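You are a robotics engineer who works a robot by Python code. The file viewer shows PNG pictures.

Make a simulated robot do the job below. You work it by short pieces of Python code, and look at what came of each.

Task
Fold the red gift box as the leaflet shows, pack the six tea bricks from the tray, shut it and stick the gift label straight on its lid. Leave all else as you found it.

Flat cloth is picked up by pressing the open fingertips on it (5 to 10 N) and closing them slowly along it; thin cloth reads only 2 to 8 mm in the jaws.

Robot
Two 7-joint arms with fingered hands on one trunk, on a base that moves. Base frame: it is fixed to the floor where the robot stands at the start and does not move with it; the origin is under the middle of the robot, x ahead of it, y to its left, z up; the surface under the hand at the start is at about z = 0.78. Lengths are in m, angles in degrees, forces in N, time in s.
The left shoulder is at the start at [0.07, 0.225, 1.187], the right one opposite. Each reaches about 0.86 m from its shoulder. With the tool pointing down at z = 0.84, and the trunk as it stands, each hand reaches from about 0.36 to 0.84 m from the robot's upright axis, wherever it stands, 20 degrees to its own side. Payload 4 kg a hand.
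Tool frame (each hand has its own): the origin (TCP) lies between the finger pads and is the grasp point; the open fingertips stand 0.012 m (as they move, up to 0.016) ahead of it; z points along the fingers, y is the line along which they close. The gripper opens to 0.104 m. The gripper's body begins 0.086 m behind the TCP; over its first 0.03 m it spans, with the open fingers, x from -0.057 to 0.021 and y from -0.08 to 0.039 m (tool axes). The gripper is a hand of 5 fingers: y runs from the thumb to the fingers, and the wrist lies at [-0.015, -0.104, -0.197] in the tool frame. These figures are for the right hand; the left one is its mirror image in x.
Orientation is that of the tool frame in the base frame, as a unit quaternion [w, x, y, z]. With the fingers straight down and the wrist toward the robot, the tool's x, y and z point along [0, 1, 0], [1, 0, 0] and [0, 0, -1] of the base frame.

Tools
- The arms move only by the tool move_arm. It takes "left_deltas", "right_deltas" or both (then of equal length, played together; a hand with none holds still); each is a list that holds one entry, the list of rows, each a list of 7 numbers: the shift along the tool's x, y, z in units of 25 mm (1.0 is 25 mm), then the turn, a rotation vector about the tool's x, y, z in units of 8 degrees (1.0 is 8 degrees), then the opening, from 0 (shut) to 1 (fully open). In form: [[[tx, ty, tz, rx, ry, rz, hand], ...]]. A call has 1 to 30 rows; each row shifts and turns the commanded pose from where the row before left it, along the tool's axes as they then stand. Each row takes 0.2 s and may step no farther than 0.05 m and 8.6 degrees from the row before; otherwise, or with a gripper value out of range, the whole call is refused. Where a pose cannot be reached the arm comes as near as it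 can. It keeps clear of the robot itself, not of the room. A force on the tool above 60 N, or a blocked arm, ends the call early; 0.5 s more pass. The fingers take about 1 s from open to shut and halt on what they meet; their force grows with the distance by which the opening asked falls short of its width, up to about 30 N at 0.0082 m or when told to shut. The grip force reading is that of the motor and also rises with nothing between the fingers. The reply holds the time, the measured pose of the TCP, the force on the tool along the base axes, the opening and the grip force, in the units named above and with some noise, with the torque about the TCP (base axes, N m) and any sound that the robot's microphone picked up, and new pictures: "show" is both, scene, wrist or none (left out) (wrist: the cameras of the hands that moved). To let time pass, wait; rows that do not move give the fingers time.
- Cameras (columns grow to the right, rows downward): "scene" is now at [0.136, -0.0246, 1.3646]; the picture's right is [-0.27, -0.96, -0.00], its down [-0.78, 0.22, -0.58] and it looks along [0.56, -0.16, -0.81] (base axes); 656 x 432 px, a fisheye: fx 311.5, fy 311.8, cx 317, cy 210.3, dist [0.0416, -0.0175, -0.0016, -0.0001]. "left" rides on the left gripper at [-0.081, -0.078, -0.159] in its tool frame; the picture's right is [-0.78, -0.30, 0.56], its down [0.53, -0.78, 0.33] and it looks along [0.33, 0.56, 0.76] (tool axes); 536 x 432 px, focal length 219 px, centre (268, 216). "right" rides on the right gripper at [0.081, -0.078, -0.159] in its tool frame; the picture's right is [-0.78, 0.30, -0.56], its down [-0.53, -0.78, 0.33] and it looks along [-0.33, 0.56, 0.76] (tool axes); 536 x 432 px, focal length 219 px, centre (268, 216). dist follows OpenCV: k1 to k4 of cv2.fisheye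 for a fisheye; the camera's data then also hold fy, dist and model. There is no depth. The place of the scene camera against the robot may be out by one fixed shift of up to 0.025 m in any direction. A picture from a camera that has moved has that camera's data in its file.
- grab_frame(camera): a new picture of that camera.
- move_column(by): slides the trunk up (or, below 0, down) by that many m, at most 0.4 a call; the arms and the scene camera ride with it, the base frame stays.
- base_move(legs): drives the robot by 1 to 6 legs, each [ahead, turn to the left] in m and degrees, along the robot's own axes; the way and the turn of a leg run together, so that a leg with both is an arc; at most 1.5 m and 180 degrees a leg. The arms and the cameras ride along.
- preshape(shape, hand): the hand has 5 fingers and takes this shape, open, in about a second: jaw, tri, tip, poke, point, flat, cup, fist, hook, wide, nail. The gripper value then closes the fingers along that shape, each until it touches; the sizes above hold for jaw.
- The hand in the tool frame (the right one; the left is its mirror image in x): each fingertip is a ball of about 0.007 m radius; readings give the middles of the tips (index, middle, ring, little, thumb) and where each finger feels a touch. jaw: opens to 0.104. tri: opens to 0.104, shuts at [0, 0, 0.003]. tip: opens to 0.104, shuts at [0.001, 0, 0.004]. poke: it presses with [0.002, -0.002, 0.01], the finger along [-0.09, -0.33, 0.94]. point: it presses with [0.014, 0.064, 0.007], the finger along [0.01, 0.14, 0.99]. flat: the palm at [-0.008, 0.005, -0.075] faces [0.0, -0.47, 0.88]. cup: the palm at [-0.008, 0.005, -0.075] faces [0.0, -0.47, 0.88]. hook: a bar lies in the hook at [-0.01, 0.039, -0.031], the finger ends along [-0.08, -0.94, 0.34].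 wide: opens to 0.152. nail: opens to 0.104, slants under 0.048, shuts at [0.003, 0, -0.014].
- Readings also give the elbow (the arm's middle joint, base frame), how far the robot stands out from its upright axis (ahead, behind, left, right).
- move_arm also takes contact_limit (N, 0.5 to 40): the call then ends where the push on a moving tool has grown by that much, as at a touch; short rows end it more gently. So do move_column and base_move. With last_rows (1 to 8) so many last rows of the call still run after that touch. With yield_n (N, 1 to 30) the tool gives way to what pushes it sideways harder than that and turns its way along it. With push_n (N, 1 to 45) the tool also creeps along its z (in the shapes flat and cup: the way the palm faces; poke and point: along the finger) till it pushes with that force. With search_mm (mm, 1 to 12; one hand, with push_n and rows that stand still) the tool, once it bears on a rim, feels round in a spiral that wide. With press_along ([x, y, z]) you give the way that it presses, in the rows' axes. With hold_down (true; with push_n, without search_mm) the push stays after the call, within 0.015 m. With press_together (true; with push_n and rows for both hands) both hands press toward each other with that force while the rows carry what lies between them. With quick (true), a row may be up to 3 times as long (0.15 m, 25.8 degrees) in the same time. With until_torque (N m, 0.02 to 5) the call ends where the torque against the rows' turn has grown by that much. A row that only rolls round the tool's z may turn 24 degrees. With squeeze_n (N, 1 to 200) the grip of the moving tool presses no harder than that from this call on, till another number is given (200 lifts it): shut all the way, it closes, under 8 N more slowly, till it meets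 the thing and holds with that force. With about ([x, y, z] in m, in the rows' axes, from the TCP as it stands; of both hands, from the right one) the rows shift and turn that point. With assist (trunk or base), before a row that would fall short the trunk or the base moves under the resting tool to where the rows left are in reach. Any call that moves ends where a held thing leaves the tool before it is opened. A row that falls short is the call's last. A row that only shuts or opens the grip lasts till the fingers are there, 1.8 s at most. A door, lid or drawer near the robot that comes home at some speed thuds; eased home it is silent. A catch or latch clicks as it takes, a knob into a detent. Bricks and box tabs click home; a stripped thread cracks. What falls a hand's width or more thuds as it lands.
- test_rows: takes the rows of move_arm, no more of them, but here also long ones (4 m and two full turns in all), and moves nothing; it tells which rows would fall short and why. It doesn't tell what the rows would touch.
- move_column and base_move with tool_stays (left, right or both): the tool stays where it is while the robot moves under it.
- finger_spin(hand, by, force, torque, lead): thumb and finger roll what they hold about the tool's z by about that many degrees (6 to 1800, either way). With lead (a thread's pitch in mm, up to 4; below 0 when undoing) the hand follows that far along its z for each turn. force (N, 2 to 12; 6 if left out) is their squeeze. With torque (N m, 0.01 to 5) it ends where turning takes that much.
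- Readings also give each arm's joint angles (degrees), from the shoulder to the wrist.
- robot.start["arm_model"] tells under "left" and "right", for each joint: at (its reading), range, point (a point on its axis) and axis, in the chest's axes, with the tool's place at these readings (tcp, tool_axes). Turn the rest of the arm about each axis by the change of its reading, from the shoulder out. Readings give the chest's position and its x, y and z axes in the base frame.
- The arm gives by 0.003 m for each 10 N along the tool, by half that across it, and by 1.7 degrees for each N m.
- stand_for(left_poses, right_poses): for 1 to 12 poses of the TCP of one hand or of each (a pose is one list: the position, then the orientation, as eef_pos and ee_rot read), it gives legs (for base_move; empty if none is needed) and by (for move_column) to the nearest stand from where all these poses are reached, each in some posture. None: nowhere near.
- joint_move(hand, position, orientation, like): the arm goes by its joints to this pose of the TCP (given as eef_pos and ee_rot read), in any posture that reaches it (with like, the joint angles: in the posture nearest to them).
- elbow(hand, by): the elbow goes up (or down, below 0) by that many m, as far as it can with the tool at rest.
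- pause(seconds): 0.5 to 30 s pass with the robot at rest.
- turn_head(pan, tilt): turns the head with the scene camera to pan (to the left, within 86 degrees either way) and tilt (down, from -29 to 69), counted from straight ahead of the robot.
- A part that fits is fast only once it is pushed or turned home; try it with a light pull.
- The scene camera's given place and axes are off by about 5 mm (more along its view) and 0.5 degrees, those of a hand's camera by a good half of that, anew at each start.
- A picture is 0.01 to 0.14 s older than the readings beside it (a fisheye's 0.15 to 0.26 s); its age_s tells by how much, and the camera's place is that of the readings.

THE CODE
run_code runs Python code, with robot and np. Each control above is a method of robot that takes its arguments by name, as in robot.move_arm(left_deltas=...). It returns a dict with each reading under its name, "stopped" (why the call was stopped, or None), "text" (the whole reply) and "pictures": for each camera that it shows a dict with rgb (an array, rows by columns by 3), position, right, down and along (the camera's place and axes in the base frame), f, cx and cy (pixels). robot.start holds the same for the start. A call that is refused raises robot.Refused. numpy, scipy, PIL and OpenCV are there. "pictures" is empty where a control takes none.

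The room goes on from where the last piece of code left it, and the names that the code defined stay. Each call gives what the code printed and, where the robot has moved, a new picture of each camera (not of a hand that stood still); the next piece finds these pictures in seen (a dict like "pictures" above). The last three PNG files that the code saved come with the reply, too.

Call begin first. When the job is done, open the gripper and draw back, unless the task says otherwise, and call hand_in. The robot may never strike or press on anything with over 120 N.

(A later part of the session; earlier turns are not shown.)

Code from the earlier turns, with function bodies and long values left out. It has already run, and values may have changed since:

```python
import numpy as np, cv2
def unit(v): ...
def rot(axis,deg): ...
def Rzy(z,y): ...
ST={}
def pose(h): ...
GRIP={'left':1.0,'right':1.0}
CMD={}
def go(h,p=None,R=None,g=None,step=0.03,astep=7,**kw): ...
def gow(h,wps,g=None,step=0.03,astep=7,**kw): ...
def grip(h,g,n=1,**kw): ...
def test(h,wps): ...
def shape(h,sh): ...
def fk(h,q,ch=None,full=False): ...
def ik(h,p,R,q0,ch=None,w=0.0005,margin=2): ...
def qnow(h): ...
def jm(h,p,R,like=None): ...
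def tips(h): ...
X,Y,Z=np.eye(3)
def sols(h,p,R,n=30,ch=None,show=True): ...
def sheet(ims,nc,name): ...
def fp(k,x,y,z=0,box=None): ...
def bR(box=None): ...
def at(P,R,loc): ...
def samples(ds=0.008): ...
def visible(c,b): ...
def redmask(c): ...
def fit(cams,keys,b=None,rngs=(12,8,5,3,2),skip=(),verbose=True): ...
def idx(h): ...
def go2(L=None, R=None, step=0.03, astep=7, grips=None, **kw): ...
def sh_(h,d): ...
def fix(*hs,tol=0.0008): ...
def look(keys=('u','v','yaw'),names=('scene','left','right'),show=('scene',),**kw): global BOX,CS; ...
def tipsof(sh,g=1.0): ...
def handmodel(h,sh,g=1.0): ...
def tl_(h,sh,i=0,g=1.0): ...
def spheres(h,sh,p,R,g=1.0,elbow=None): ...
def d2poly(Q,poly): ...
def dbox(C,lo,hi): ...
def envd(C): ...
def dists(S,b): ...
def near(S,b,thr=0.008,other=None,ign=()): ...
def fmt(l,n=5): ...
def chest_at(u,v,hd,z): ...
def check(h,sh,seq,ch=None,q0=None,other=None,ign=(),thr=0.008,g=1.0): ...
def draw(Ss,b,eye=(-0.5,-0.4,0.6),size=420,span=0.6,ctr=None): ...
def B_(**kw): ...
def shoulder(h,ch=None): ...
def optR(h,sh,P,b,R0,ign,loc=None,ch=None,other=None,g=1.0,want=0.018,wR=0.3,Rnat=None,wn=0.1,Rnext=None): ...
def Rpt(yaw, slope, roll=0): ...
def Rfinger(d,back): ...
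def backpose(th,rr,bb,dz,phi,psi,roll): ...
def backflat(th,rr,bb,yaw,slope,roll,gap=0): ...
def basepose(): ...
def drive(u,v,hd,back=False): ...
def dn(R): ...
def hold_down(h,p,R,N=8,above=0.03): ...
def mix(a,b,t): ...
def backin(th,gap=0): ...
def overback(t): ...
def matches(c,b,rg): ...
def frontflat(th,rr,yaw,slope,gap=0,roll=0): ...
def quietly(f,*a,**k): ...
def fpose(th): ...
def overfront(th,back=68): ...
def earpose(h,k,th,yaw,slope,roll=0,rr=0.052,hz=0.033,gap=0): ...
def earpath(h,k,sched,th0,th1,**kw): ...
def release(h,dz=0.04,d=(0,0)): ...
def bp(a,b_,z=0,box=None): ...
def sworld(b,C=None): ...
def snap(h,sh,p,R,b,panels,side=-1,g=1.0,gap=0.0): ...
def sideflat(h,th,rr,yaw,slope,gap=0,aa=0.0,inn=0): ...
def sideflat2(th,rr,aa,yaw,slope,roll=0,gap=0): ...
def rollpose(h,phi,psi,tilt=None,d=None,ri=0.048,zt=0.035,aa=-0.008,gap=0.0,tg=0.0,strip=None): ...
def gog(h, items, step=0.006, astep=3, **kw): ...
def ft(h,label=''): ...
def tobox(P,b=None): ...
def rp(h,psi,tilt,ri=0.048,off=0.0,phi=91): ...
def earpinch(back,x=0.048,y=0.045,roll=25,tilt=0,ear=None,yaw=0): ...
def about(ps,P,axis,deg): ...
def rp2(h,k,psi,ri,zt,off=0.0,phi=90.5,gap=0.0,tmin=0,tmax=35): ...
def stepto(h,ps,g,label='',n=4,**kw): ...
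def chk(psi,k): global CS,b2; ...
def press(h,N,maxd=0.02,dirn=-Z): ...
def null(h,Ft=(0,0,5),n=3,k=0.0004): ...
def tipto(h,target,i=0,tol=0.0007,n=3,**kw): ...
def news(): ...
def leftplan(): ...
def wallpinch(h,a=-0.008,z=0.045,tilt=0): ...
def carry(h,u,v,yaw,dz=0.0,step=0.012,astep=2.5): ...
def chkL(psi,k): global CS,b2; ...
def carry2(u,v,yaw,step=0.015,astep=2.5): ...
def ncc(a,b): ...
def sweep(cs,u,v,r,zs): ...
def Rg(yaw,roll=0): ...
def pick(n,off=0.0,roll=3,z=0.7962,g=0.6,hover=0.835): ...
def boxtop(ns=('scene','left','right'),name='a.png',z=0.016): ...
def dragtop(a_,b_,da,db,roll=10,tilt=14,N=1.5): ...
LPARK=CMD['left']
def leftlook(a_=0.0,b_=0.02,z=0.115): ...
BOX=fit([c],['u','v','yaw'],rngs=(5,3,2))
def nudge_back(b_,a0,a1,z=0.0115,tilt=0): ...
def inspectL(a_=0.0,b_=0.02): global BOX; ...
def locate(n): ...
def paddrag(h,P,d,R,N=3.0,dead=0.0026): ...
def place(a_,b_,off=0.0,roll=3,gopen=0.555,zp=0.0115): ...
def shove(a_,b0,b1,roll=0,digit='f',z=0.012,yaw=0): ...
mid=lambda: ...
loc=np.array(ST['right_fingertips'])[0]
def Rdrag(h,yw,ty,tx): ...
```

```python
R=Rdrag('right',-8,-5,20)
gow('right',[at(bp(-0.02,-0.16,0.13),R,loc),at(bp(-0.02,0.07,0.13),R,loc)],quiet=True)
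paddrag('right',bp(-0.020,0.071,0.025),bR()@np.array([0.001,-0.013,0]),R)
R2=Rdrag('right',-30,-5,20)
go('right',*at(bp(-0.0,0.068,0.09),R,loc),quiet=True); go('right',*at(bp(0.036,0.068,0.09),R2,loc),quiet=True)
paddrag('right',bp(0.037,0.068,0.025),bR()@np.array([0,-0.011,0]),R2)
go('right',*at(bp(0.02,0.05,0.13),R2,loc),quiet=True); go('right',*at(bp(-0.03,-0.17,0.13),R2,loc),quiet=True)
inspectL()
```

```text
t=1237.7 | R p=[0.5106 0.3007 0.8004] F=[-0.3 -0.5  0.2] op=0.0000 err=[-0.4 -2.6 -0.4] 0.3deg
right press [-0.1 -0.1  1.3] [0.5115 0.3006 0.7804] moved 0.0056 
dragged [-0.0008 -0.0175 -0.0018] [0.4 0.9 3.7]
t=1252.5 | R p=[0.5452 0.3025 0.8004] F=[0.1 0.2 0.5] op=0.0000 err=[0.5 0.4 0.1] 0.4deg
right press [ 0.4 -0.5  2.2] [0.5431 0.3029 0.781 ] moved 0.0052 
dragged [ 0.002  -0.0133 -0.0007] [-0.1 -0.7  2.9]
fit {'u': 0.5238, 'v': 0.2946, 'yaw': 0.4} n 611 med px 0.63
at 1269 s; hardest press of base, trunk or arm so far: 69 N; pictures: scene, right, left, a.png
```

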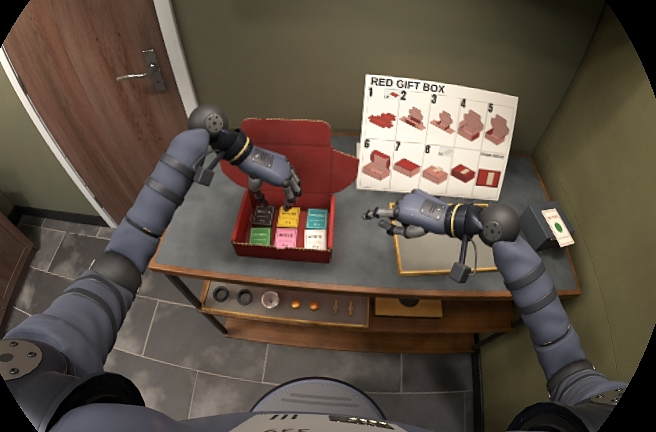

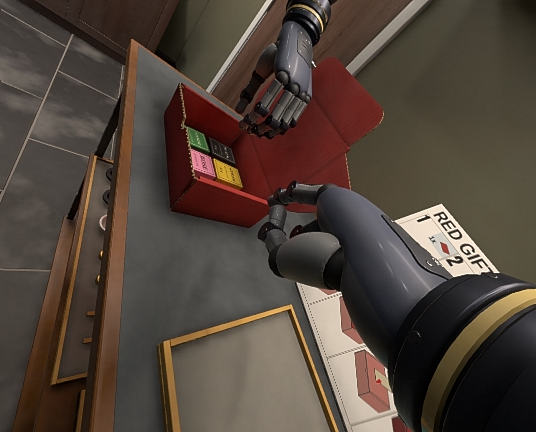

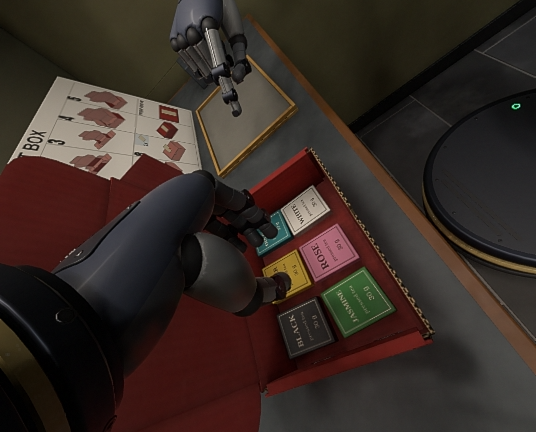

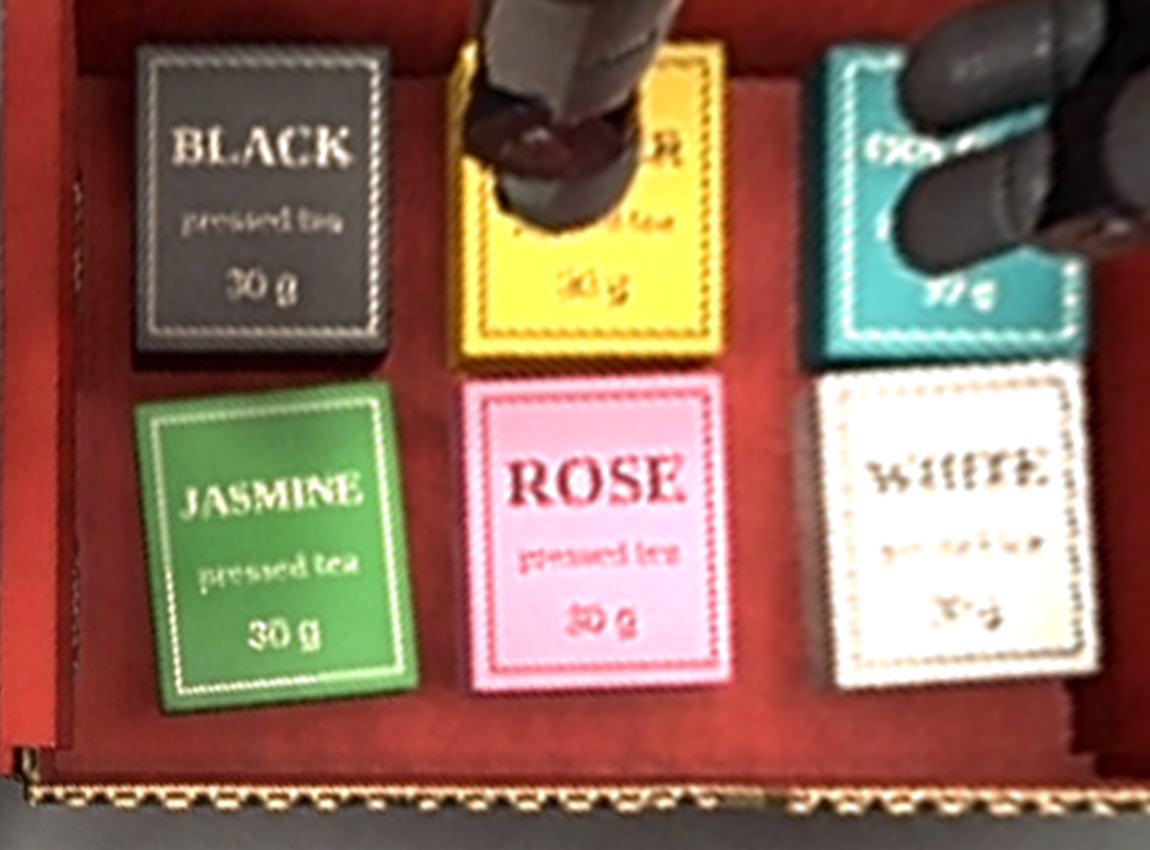

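```python
go('left',bp(-0.01,0.10,0.14),quiet=True); shape('left','point'); locL=np.array(ST['left_fingertips'])[0]; print(locL)
def paddrag(h,P,d,R,N=3.0,dead=0.0026,twist=0):
    loc=np.array(ST[h+'_fingertips'])[0]; P=np.array(P,float); d=np.array(d,float)
    go(h,*at(P+[0,0,0.013],R,loc),step=0.02,quiet=True); fix(h)
    go(h,CMD[h][0]-[0,0,0.010],step=0.005,quiet=True)
    go(h,CMD[h][0]-[0,0,0.012],step=0.001,contact_limit=2,quiet=True); press(h,N+0.6,maxd=0.006); t0=tips(h)[0]
    p1,R1=about(CMD[h],t0,Z,twist) if twist else CMD[h]
    go(h,p1+d+unit(d)*dead,R1,step=0.002,astep=1.5,quiet=True); grip(h,GRIP[h],n=2,quiet=True); print('dragged',tips(h)[0]-t0,np.round(ST[h+'_force'],1)); news()
    go(h,CMD[h][0]+[0,0,0.02],step=0.007,quiet=True)
R=Rdrag('left',-8,-5,20)
gow('left',[at(bp(-0.022,-0.02,0.125),R,locL),at(bp(-0.022,-0.068,0.11),R,locL)],quiet=True)
paddrag('left',bp(-0.023,-0.068,0.025),bR()@np.array([0,0.010,0]),R,twist=-2)
R2=Rdrag('left',-30,-5,20)
go('left',*at(bp(-0.0,-0.066,0.09),R,locL),quiet=True); go('left',*at(bp(0.036,-0.068,0.09),R2,locL),quiet=True)
paddrag('left',bp(0.037,-0.068,0.025),bR()@np.array([0,0.009,0]),R2)
go('left',*at(bp(0.02,-0.05,0.13),R2,locL),quiet=True); go('left',*at(bp(-0.03,0.17,0.13),R2,locL),quiet=True)
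R=Rdrag('right',-5,-5,20)
gow('right',[at(bp(-0.02,-0.16,0.13),R,loc),at(bp(-0.024,0.06,0.13),R,loc)],quiet=True)
paddrag('right',bp(-0.025,0.06,0.025),bR()@np.array([0.002,0.0,0]),R,twist=-7,dead=0.001)
go('right',*at(bp(-0.02,0.05,0.13),R,loc),quiet=True); go('right',*at(bp(-0.03,-0.17,0.13),R,loc),quiet=True)
inspectL(-0.0,0.03)
```

```text
t=1271.7 | L p=[0.5119 0.3905 0.9235] F=[ 0.6  1.1 -0.6] op=0.0001 err=[-1.3 -4.1  1. ] 0.6deg
[-0.0142  0.0676 -0.0013]
t=1275.3 | L p=[0.5082 0.287  0.8011] F=[-0.4 -0.1  0.9] op=0.0958 err=[0.4 0.4 1. ] 0.3deg
t=1279.2 STOP: stopped in row 12 (left hand): the force on the tool changed by as much as was asked; the commanded pose now lies on the row's line, as far along as the tool got | L p=[0.5084 0.2869 0.7806] F=[-0.5  0.3  1.6] op=0.0000 err=[0.5 0.3 2.5] 0.4deg
   > left_touch: [[-0.0135, 0.0606, 0.0048], -, -, -, -]
left press [ 0.3 -0.4  1.9] [0.5084 0.2868 0.7806] moved 0.0010 
dragged [-0.0017  0.0112 -0.0001] [ 0.1 -1.4  4.2]
t=1287.3 | L p=[0.5465 0.2864 0.8006] F=[ 0.1 -0.3  0.8] op=0.0959 err=[1.2 1.3 0. ] 0.5deg
left press [0.  0.6 2.8] [0.5469 0.2865 0.7801] moved 0.0012 
dragged [-0.0022  0.012   0.0005] [-0.3 -1.3  3.7]
t=1303.6 | R p=[0.5086 0.2945 0.7995] F=[-0.8  0.5 -0.2] op=0.0960 err=[-0.8 -0.8 -1.2] 0.5deg
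right press [ 0.1 -1.5  2.8] [0.507  0.2958 0.7809] moved 0.0012 
dragged [ 0.0015 -0.0003 -0.0013] [-0.9 -0.9  3.5]
fit {'u': 0.5242, 'v': 0.294, 'yaw': 0.5} n 642 med px 0.67
at 1317 s; hardest press of base, trunk or arm so far: 69 N; pictures: scene, right, left, a.png
```

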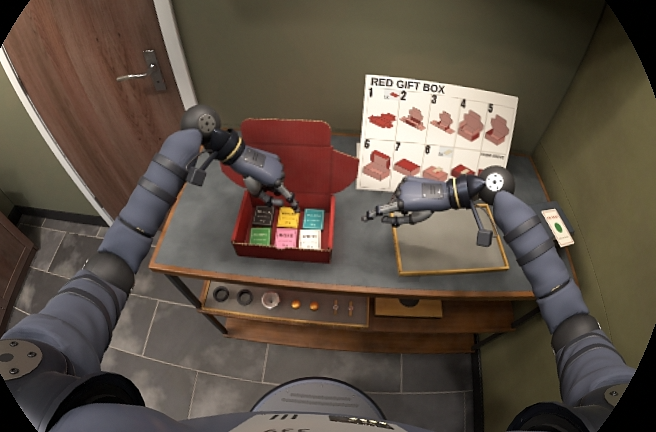

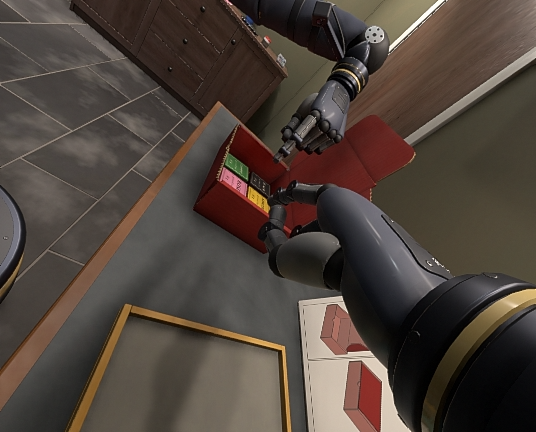

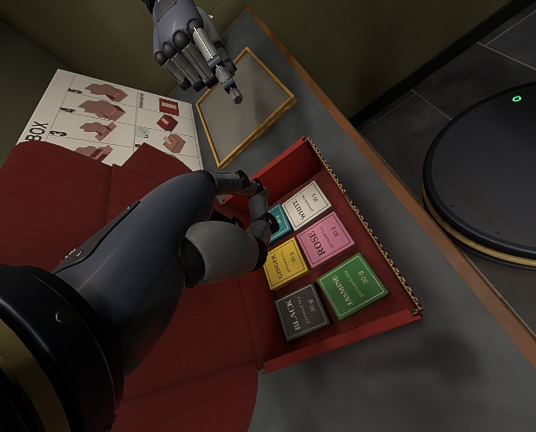

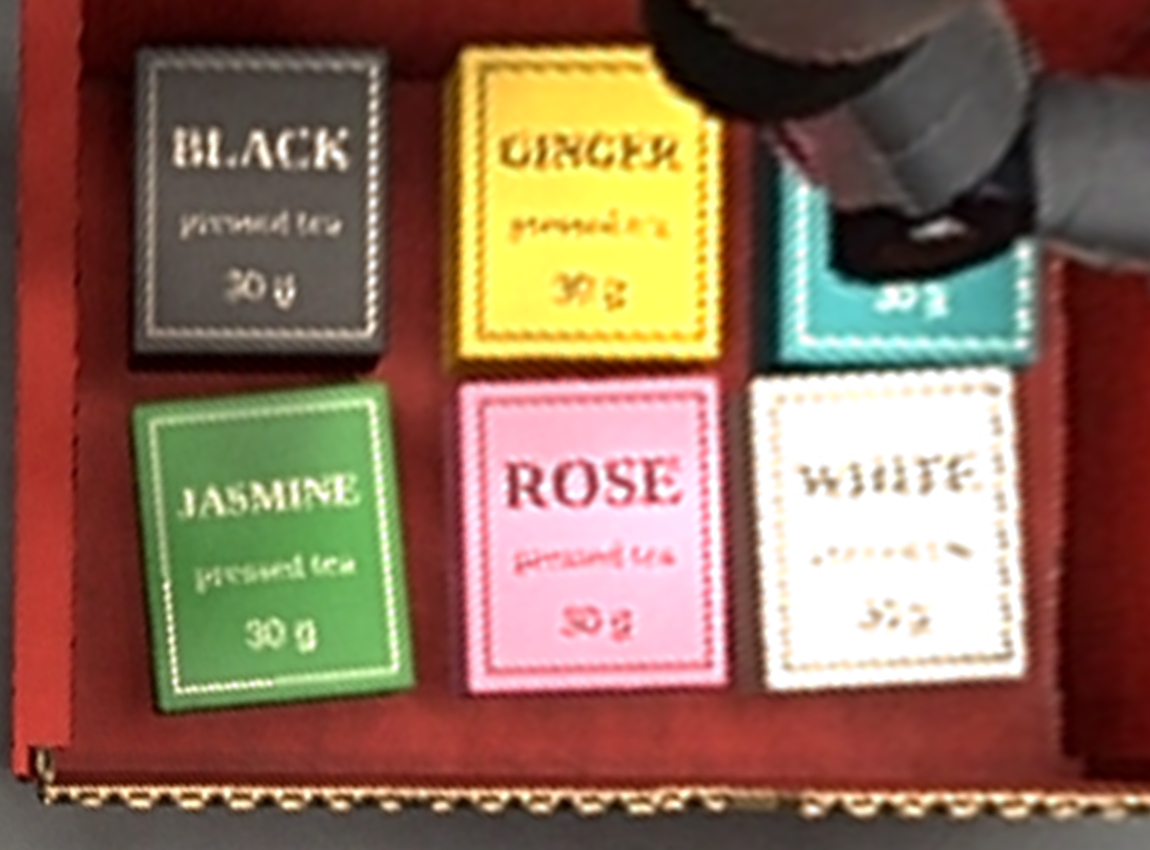

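```python
go('left',*at(bp(-0.02,0.0,0.13),Rdrag('left',-8,-5,20),locL),quiet=True)
look(('u','v','yaw','lid','wingL','wingR','back','front'),show=('scene',))
LOC={'right':loc,'left':locL}
def Rside(h,yaw,down):
    s=1 if h=='right' else -1
    return bR()@rot(Z,s*yaw)@rot(X,-s*down)@Rzy(s*Y,X)
def wingpose(h,psi,th,x,y,yaw,down=15,gap=0.0):
    n='R' if h=='right' else 'L'; s=1 if h=='right' else -1
    b=B_(**{'wing'+n:psi,'lid':th+90-BOX['back']})
    return at(fp('wing'+n,x,s*y,-0.0095-gap,b),Rside(h,yaw,down),LOC[h]),b
sched=[(0,-5,0.050,15),(15,5,0.050,15),(30,8,0.049,10),(45,6,0.047,3),(60,3,0.046,-5),(75,0,0.045,-12),(93,0,0.044,-20)]
Lh=at(bp(-0.02,-0.01,0.024),Rdrag('left',-8,-5,20),locL); SL=spheres('left','point',*Lh)
seq=[wingpose('right',ps,th,x,0.075,yw) for ps,th,x,yw in sched]
o=check('right','point',seq,other=SL,thr=0.012)
print('left',fmt(near(SL,B_(lid=22,wingR=95),0.015)))
seq=[wingpose('left',ps,th,x,0.075,yw) for ps,th,x,yw in sched]
o2=check('left','point',seq,thr=0.012)
sheet([draw([o[i][0],SL],o[i][1]) for i in(0,3,6)],3,'b.png')
```

```text
fit {'u': 0.5259, 'v': 0.2943, 'yaw': -0.1, 'lid': -6.2, 'wingL': 2.3, 'wingR': -2.3, 'back': 89.6, 'front': 87.6} n 954 med px 0.58
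roi (196, 96, 379, 283) sc 5.882
0 ik 0mm [ 37  37 -56  79 -44  34 170] | wingR/index3:-2 wingR/index2:3
1 ik 0mm [ 35  41 -56  85 -44  31 170] | wingR/index3:-2 wingR/index2:7
2 ik 0mm [ 32  44 -60  93 -42  20 170] | wingR/index3:-2 wingR/index2:9
3 ik 0mm [ 32  45 -65 100 -41   5 170] | wingR/index3:-1 wingR/index2:11
4 ik 0mm [ 33  45 -70 106 -38 -11 168] | wingR/index3:-1 wingR/index2:12
5 ik 0mm [ 32  41 -72 109 -36 -24 164] | wingR/index3:-1
6 ik 0mm [ 30  35 -73 111 -37 -38 161] | wingR/index3:-1
left innL/thumb1:-12 stripL/thumb1:-12 sideL/thumb1:-9 earFL/thumb1:-8 innL/little3:3
0 ik 0mm [ 27  33  -2  56 109 -82 -11] | wingL/index3:-4 wingL/index2:2
1 ik 0mm [ 20  34   0  64 110 -81  -9] | wingL/index3:-4 wingL/index2:5
2 ik 0mm [ 11  34   4  75 110 -74  -5] | wingL/index3:-3 wingL/index2:7
3 ik 0mm [  3  32   7  86 107 -65   0] | wingL/index3:-3 wingL/index2:9
4 ik 0mm [ -4  29   9  96 101 -54   6] | wingL/index3:-3 wingL/index2:10
5 ik 0mm [ -9  26   8 103  93 -46  13] | wingL/index3:-2 wingL/index2:12
6 ik 0mm [-12  19   8 110  78 -38  23] | wingL/index3:-2
at 1318 s; hardest press of base, trunk or arm so far: 69 N; pictures: scene, left, a.png, b.png
```

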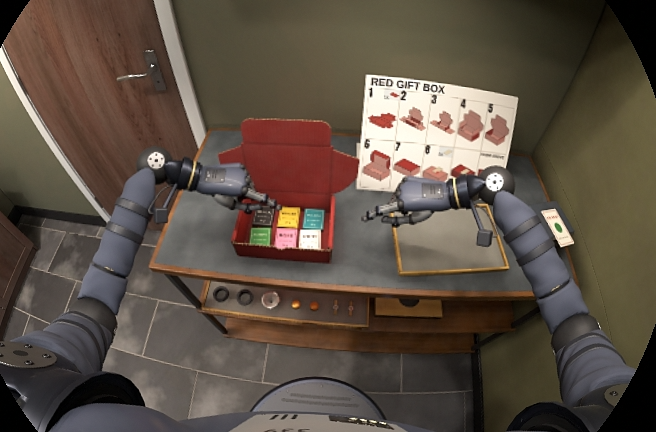

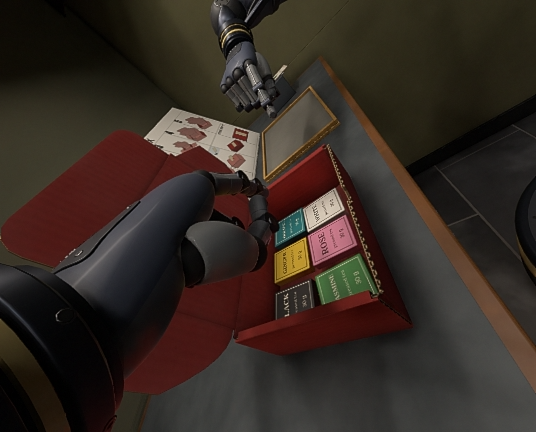

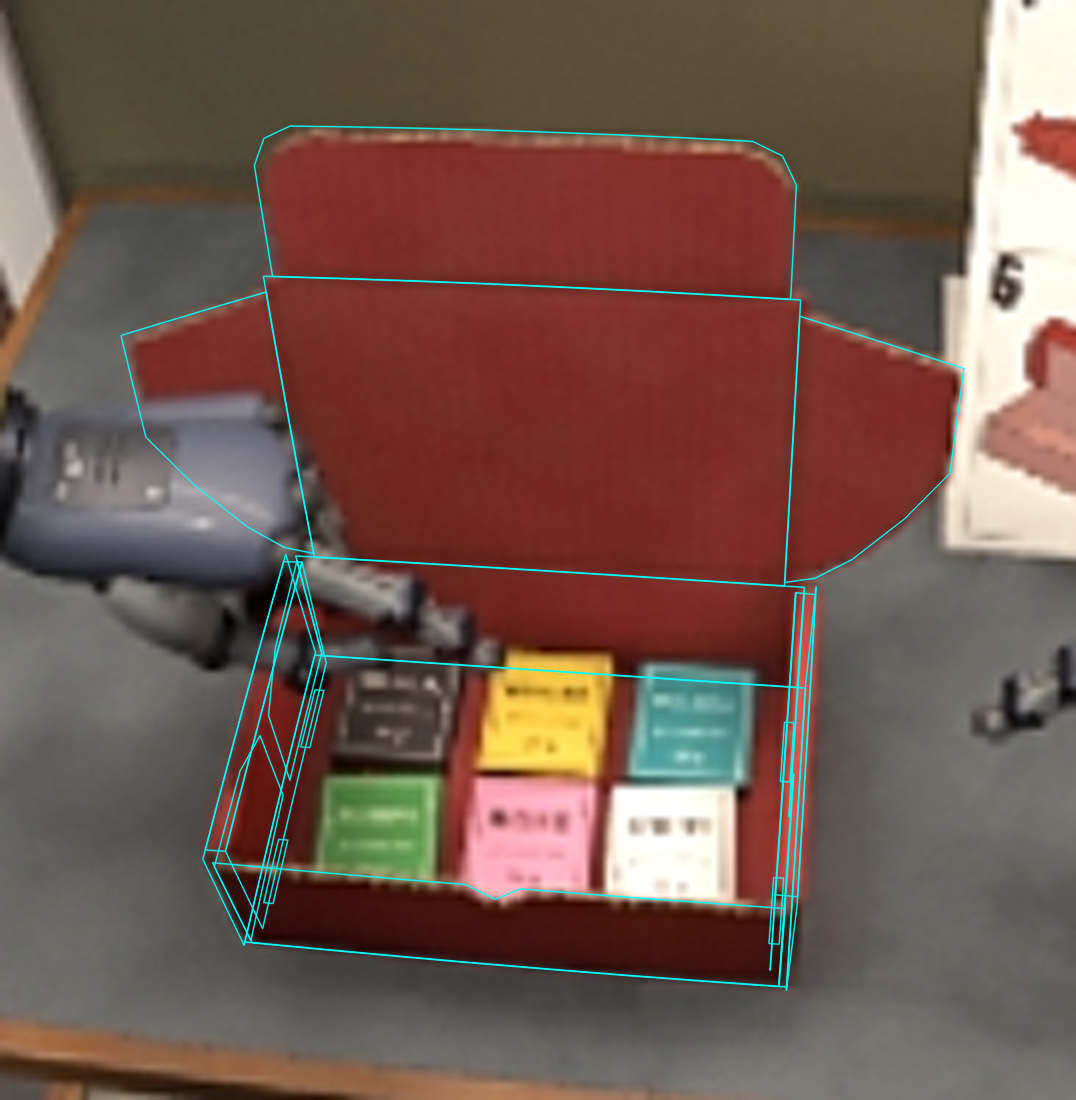

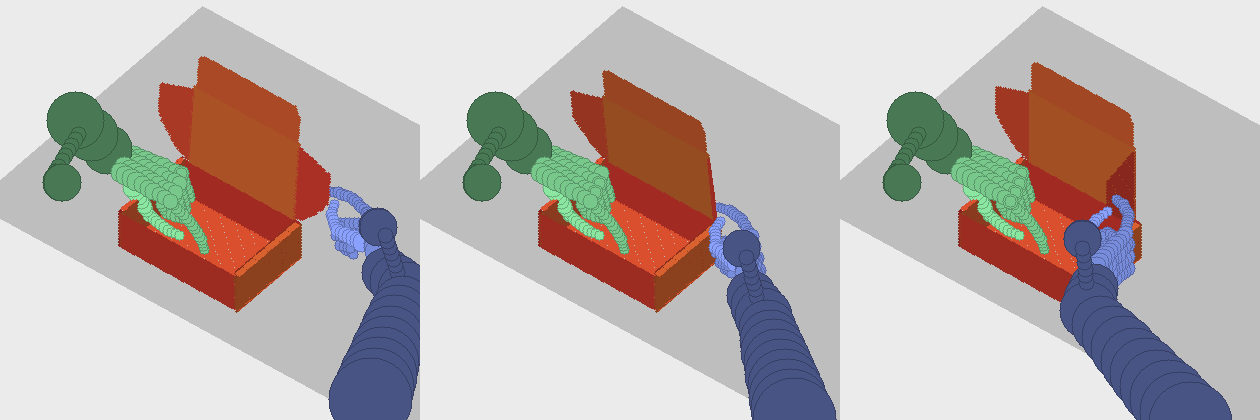

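```python
for b_ in(-0.045,-0.055):
  for tx in(10,20):
    Lh=at(bp(-0.025,b_,0.024),Rdrag('left',-8,-5,tx),locL); SL=spheres('left','point',*Lh)
    print(b_,tx,fmt(near(SL,B_(lid=22,wingR=95),0.02,ign=(('base',''),))), '|',fmt(near(spheres('right','point',*wingpose('right',93,0,0.044,0.075,-20)[0]),BOX,0.03,other=SL,ign=(('wing',''),))))
print(qnow('right'),qnow('left'))
ps0=wingpose('right',0,-6,0.02+0.06,0.075,15,gap=0.012)[0]
s_=sols('right',*ps0,n=30)
test('right',[ps0]+[wingpose('right',ps,th,x,0.075,yw)[0] for ps,th,x,yw in sched])
```

```text
-0.045 10 table/index3:17 | 
-0.045 20 innL/thumb1:11 stripL/thumb1:11 earFL/thumb1:16 table/index3:17 innL/palm:17 | 
-0.055 10 table/index3:17 wingL/wrist:20 | 
-0.055 20 sideL/wrist:16 stripL/wrist:16 table/index3:17 innL/palm:18 stripL/palm:18 | 
[ 29.9  36.8 -31.9  93.4 -86.7  67.5 114.3] [ 22.8  32.1 -13.1  91.   86.9 -79.6 -68.9]
50 [ 28.  29. -31.  74. 114. -50.  -2.] [ 0.21 -0.2   0.97]
49 [ 26.  26. -25.  74. 107. -54.  -0.] [ 0.21 -0.18  0.96]
41 [ 31.  33. -40.  74. 123. -46.  -5.] [ 0.22 -0.21  0.99]
39 [ 23.  16. -10.  74.  93. -64.   2.] [ 0.2  -0.13  0.94]
39 [ 33.  34. -42.  74. 125. -44.  -6.] [ 0.22 -0.22  0.99]
37 [ 62.  43. -96.  74.  10.  34. 135.] [ 0.28 -0.26  1.1 ]
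35 [ 61.  43. -94.  74.   7.  34. 137.] [ 0.28 -0.26  1.1 ]
35 [ 60.  43. -93.  74.   7.  34. 137.] [ 0.28 -0.26  1.1 ]
every row is in reach
right fingertips at the last pose, as now bent (base frame): [[0.577, 0.049, 0.924], [0.486, 0.038, 0.915], [0.478, 0.031, 0.902], [0.474, 0.027, 0.891], [0.537, 0.046, 0.935]]
at 1318 s; hardest press of base, trunk or arm so far: 69 N; pictures: scene
```

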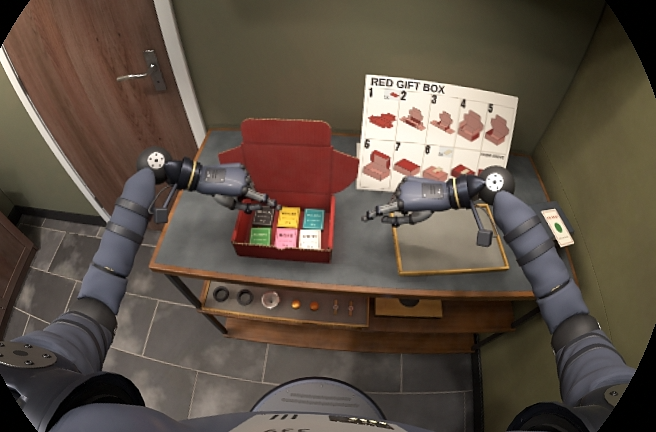

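```python
def jcheck(h,sh,q0,q1,other=None,n=12):
    for t in np.linspace(0,1,n):
        q=q0+(q1-q0)*t; p,R,pts=fk(h,q,None,True)
        print('%.2f'%t,p,fmt(near(spheres(h,sh,p,R,1.0,pts[3]),BOX,0.06,other=other),3))
go('right',np.array([0.42,-0.04,1.0]),quiet=True)
q0=qnow('right'); tgt=(np.array([0.45,-0.02,1.0]),Rside('right',15,15))
q1,e,a=ik('right',*tgt,[28,29,-31,90,114,-50,0]); print(q0,q1,e)
jcheck('right','point',q0,q1,spheres('left','point',*pose('left')))
```

```text
[ 17.   59.8 -12.2 113.6 -68.6  72.  119.1] [  4.854   52.7217  -9.9283 102.906  124.2523 -53.2362   6.1184] 0.0008453026805106037
0.00 [ 0.4144 -0.0411  0.9999] 
0.09 [ 0.4287 -0.0038  1.0557] 
0.18 [0.4545 0.0054 1.1135] 
0.27 [ 0.4909 -0.0114  1.1576] 
0.36 [ 0.5321 -0.0448  1.1759] 
0.45 [ 0.5698 -0.0817  1.1636] 
0.55 [ 0.595  -0.1091  1.1251] 
0.64 [ 0.6011 -0.1177  1.0726] 
0.73 [ 0.5855 -0.1056  1.0219] 
0.82 [ 0.5508 -0.0777  0.9879] 
0.91 [ 0.503  -0.0449  0.9802] 
1.00 [ 0.45 -0.02  1.  ]
at 1320 s; hardest press of base, trunk or arm so far: 69 N; pictures: scene, right
```

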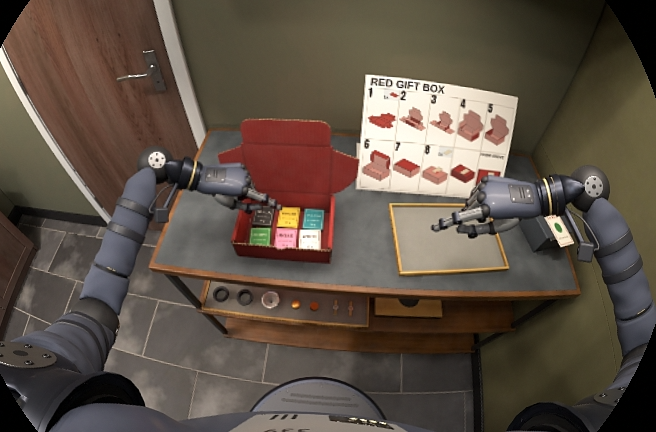

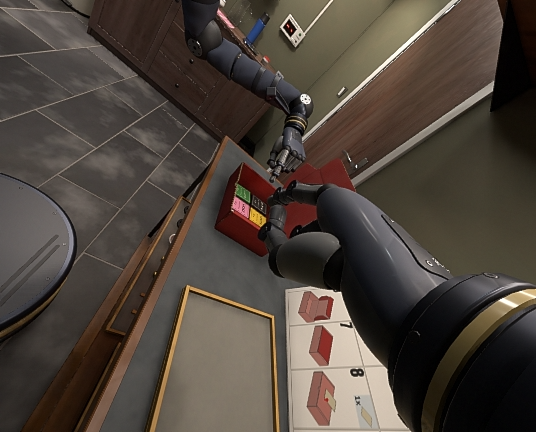

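```python
jm('right',*tgt,like=q1); print(qnow('right'),ST['right_elbow'])
def holdbrick(h,a_,b_,N=12):
    R=Rdrag(h,-8,-5,12); l=LOC[h]
    gow(h,[at(bp(a_,b_,0.12),R,l),at(bp(a_,b_,0.030),R,l)],step=0.025,quiet=True); fix(h)
    go(h,CMD[h][0]-[0,0,0.012],step=0.002,contact_limit=3,quiet=True); press(h,N,maxd=0.012); print(tobox(tips(h))[0])
holdbrick('left',-0.023,-0.05)
pa=wingpose('right',0,-6,0.085,0.075,15,gap=0.014)[0]; pb=wingpose('right',0,-6,0.05,0.075,15,gap=0.012)[0]
gow('right',[(pa[0]+[-0.03,-0.02,0.02],pa[1]),pa],quiet=True); go('right',*pb,step=0.012); print(tobox(tips('right'))[0])
look((),show=('right',))
```

```text
t=1325.1 | R p=[ 0.4492 -0.0206  1.0003] F=[ 0.2  1.1 -0.4] op=0.0959 err=[-0.8 -0.6  0.3] 0.4deg
[  5.1  55.1 -12.1 103.3 126.8 -51.2   4.8] [ 0.0983 -0.3132  1.0363]
t=1327.3 | L p=[0.5081 0.3109 0.7977] F=[-0.2  0.7  0.4] op=0.0000 err=[-1.  -0.7 -0.8] 0.2deg
t=1329.4 STOP: stopped in row 6 (left hand): the force on the tool changed by as much as was asked; the commanded pose now lies on the row's line, as far along as the tool got | L p=[0.5082 0.31   0.7882] F=[-1.5  0.   2.3] op=0.0959 err=[-0.9 -1.7  1.7] 0.6deg
   > left_touch: [[-0.0141, 0.0621, 0.0049], -, -, -, -]
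left press [-0.9 -0.2 11.5] [0.5088 0.3092 0.7868] moved 0.0084 
[-0.0229 -0.0487  0.0203]
t=1336.5 | R p=[0.564  0.1274 0.906 ] F=[0.8 0.1 0.2] op=0.0959 err=[-0.1 -0.6 -1.5] 0.4deg
   > left_touch: [[-0.0144, 0.062, 0.0041], -, -, -, -]
[ 0.0975 -0.1471  0.1384]
roi (103, 99, 323, 402) sc 3.630
at 1336 s; hardest press of base, trunk or arm so far: 69 N; pictures: scene, right, left, a.png
```

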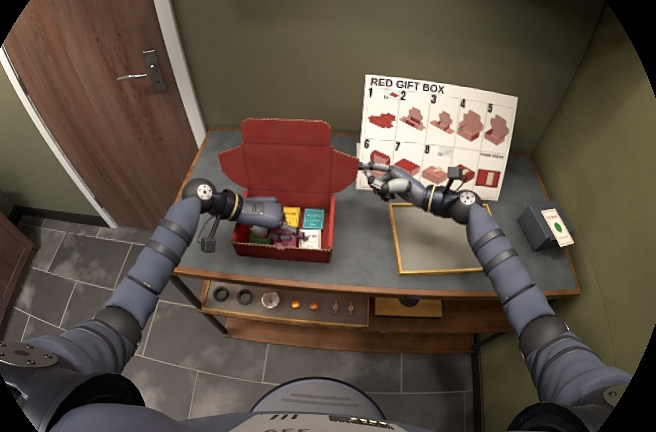

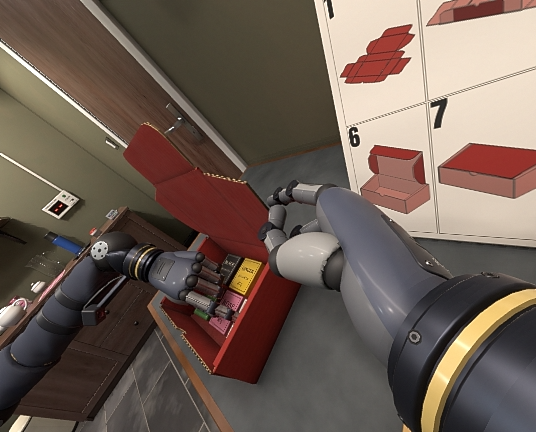

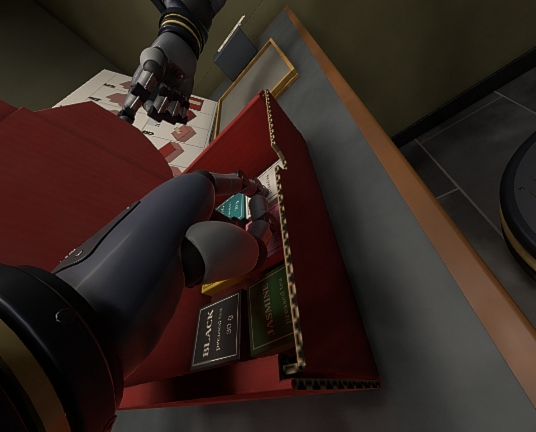

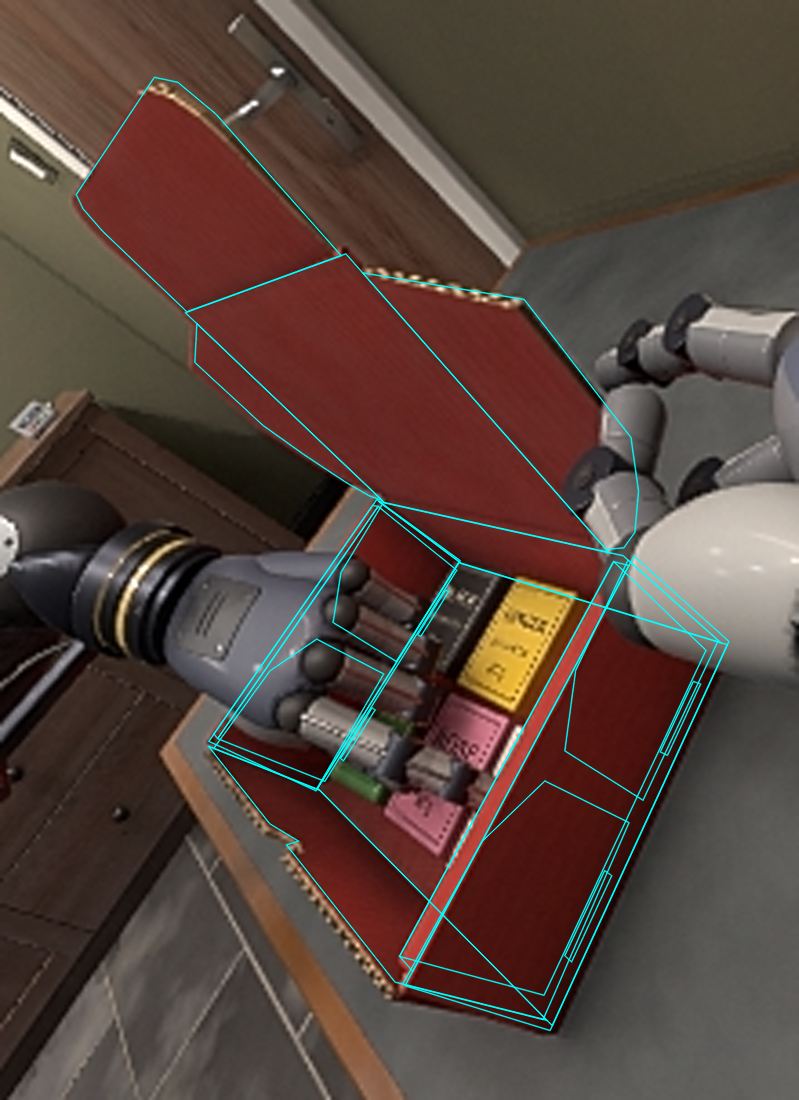

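```python
def wstep(h,items,**kw):
    r=gow(h,[wingpose(h,ps,th,x,0.075,yw,**kw)[0] for ps,th,x,yw in items],step=0.004,astep=3,quiet=True); grip(h,GRIP[h],n=2,quiet=True)
    print(items[-1],'F',np.round(ST[h+'_force'],1),'tip',tobox(tips(h))[0],'touch',ST.get(h+'_touch'),'other F',np.round(ST[('left' if h=='right' else 'right')+'_force'],1)); news()
for it in sched[:4]: wstep('right',[it])
BOX.update(wingR=42,lid=8)
look(('lid','wingR'),show=('scene','right'),rngs=(14,8,4,2))
```

```text
(0, -5, 0.05, 15) F [ 0.6  0.7 -0.3] tip [ 0.0866 -0.1468  0.1403] touch [[0.015, 0.0564, 0.001], None, None, None, None] other F [-1.1 -1.  11.4]
(15, 5, 0.05, 15) F [1.4 0.2 0.1] tip [ 0.0585 -0.1497  0.1404] touch [[0.0134, 0.0573, 0.0025], None, None, None, None] other F [-2.  -0.2 12.5]
(30, 8, 0.049, 10) F [ 2.6 -1.7  0.1] tip [ 0.0437 -0.145   0.1382] touch [[0.0144, 0.0576, 0.0031], None, None, None, None] other F [-1.6 -0.  11.4]
(45, 6, 0.047, 3) F [ 0.9 -1.8 -0.8] tip [ 0.0347 -0.1377  0.1381] touch [[0.0142, 0.0588, 0.003], None, None, None, None] other F [-0.1  0.2 11.4]
fit {'lid': 11.6, 'wingR': 38.8} n 840 med px 0.75
roi (192, 118, 372, 283) sc 6.111
roi (81, 104, 337, 364) sc 4.231
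at 1345 s; hardest press of base, trunk or arm so far: 69 N; pictures: scene, right, a.png, b.png
```

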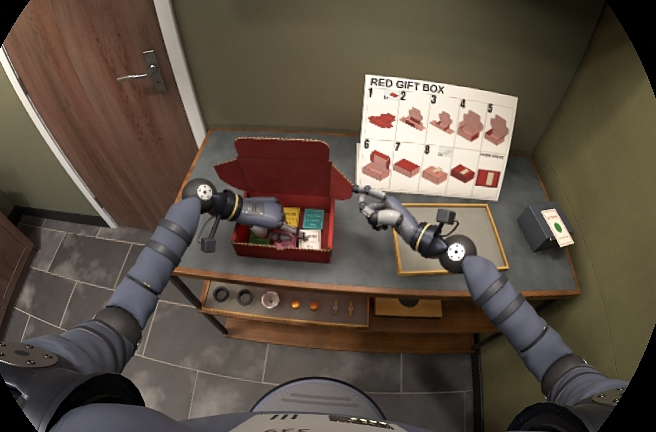

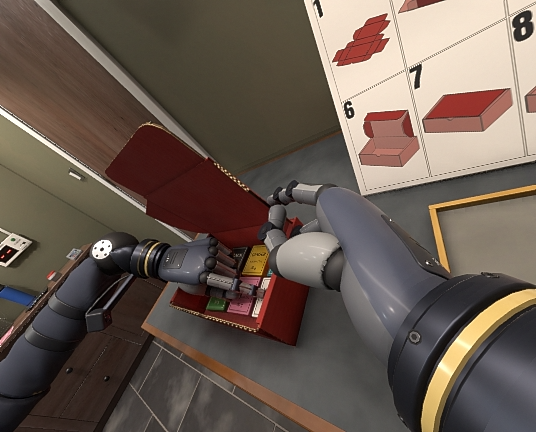

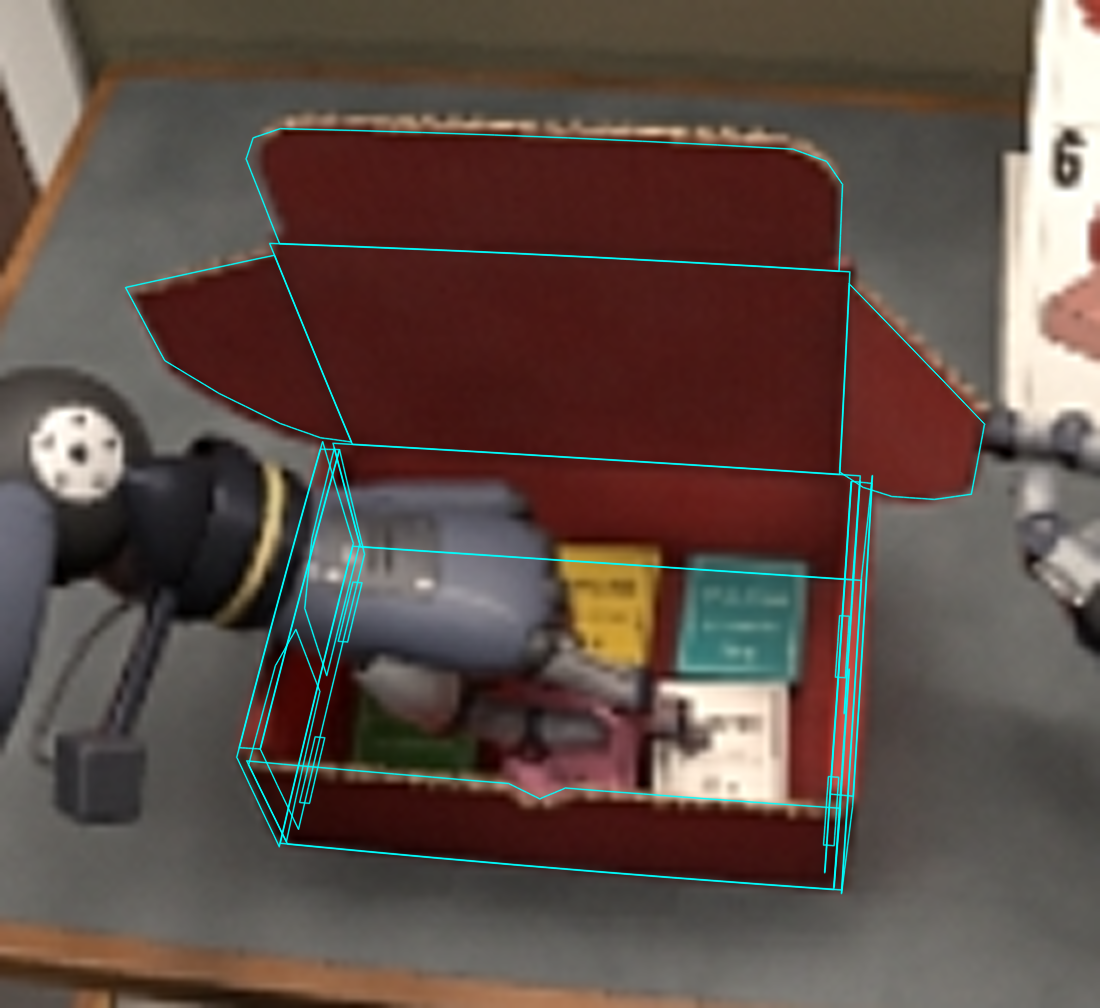

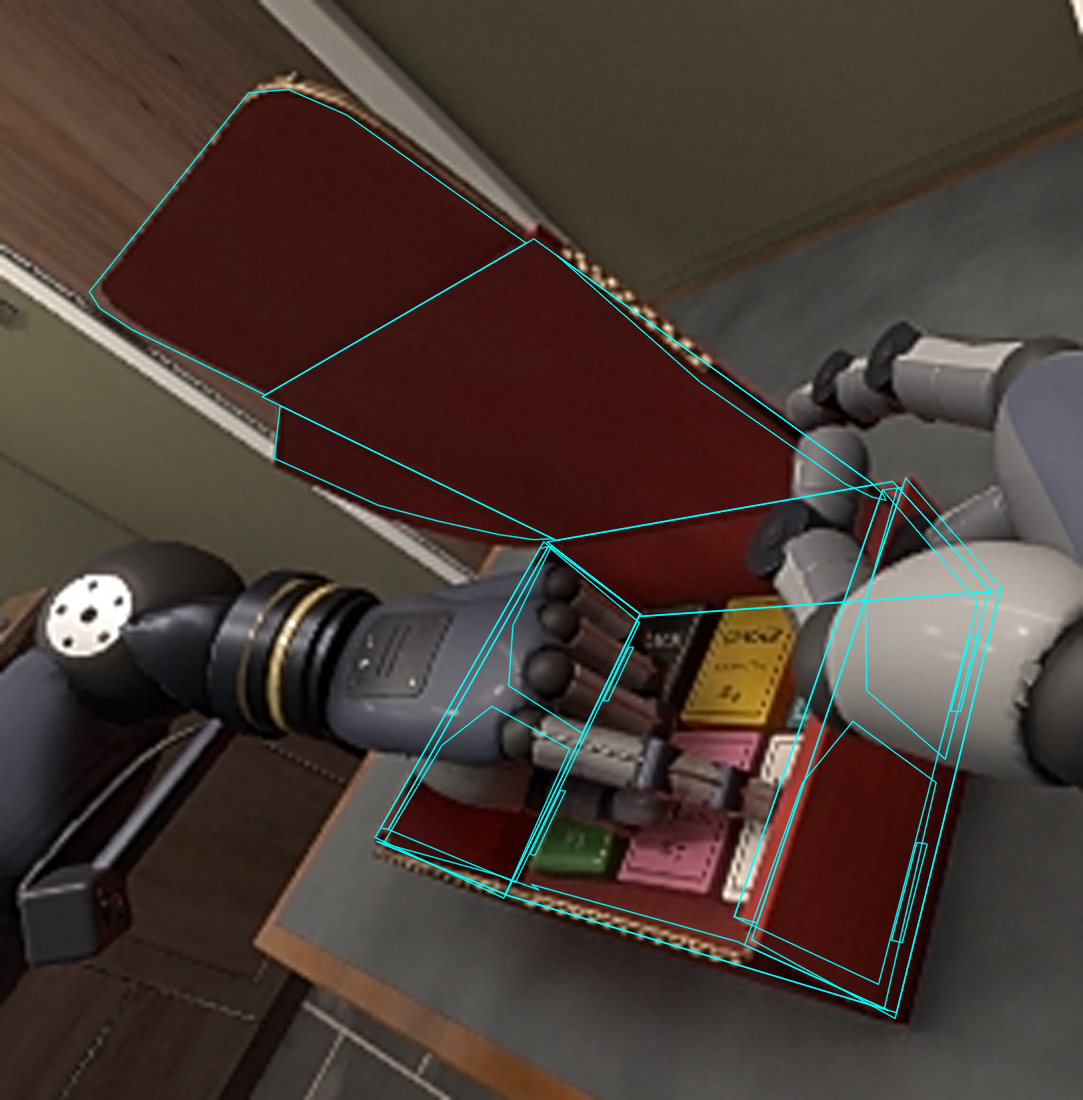

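```python
for it in [(60,5,0.046,-5),(75,3,0.045,-12),(92,2,0.044,-20)]: wstep('right',[it])
BOX.update(wingR=90,lid=4)
look(('lid','wingR'),show=('scene','right'),rngs=(14,8,4,2))
```

```text
(60, 5, 0.046, -5) F [ 0.8 -2.3  0.2] tip [ 0.0273 -0.1293  0.1379] touch [[0.0146, 0.0599, 0.0048], None, None, None, None] other F [-0.9  0.1 10.9]
(75, 3, 0.045, -12) F [ 1.2 -2.8  0. ] tip [ 0.0228 -0.1194  0.1391] touch [[0.0151, 0.0601, 0.0036], None, None, None, None] other F [-1.3  0.7 11.8]
(92, 2, 0.044, -20) F [ 0.3 -2.2 -0.8] tip [ 0.0226 -0.105   0.1403] touch [[0.0146, 0.0608, 0.0046], None, None, None, None] other F [-0.2  1.  11.9]
fit {'lid': 4.8, 'wingR': 87.2} n 828 med px 0.75
roi (193, 108, 354, 283) sc 6.286
roi (64, 78, 373, 392) sc 3.503
at 1352 s; hardest press of base, trunk or arm so far: 69 N; pictures: scene, right, a.png, b.png
```

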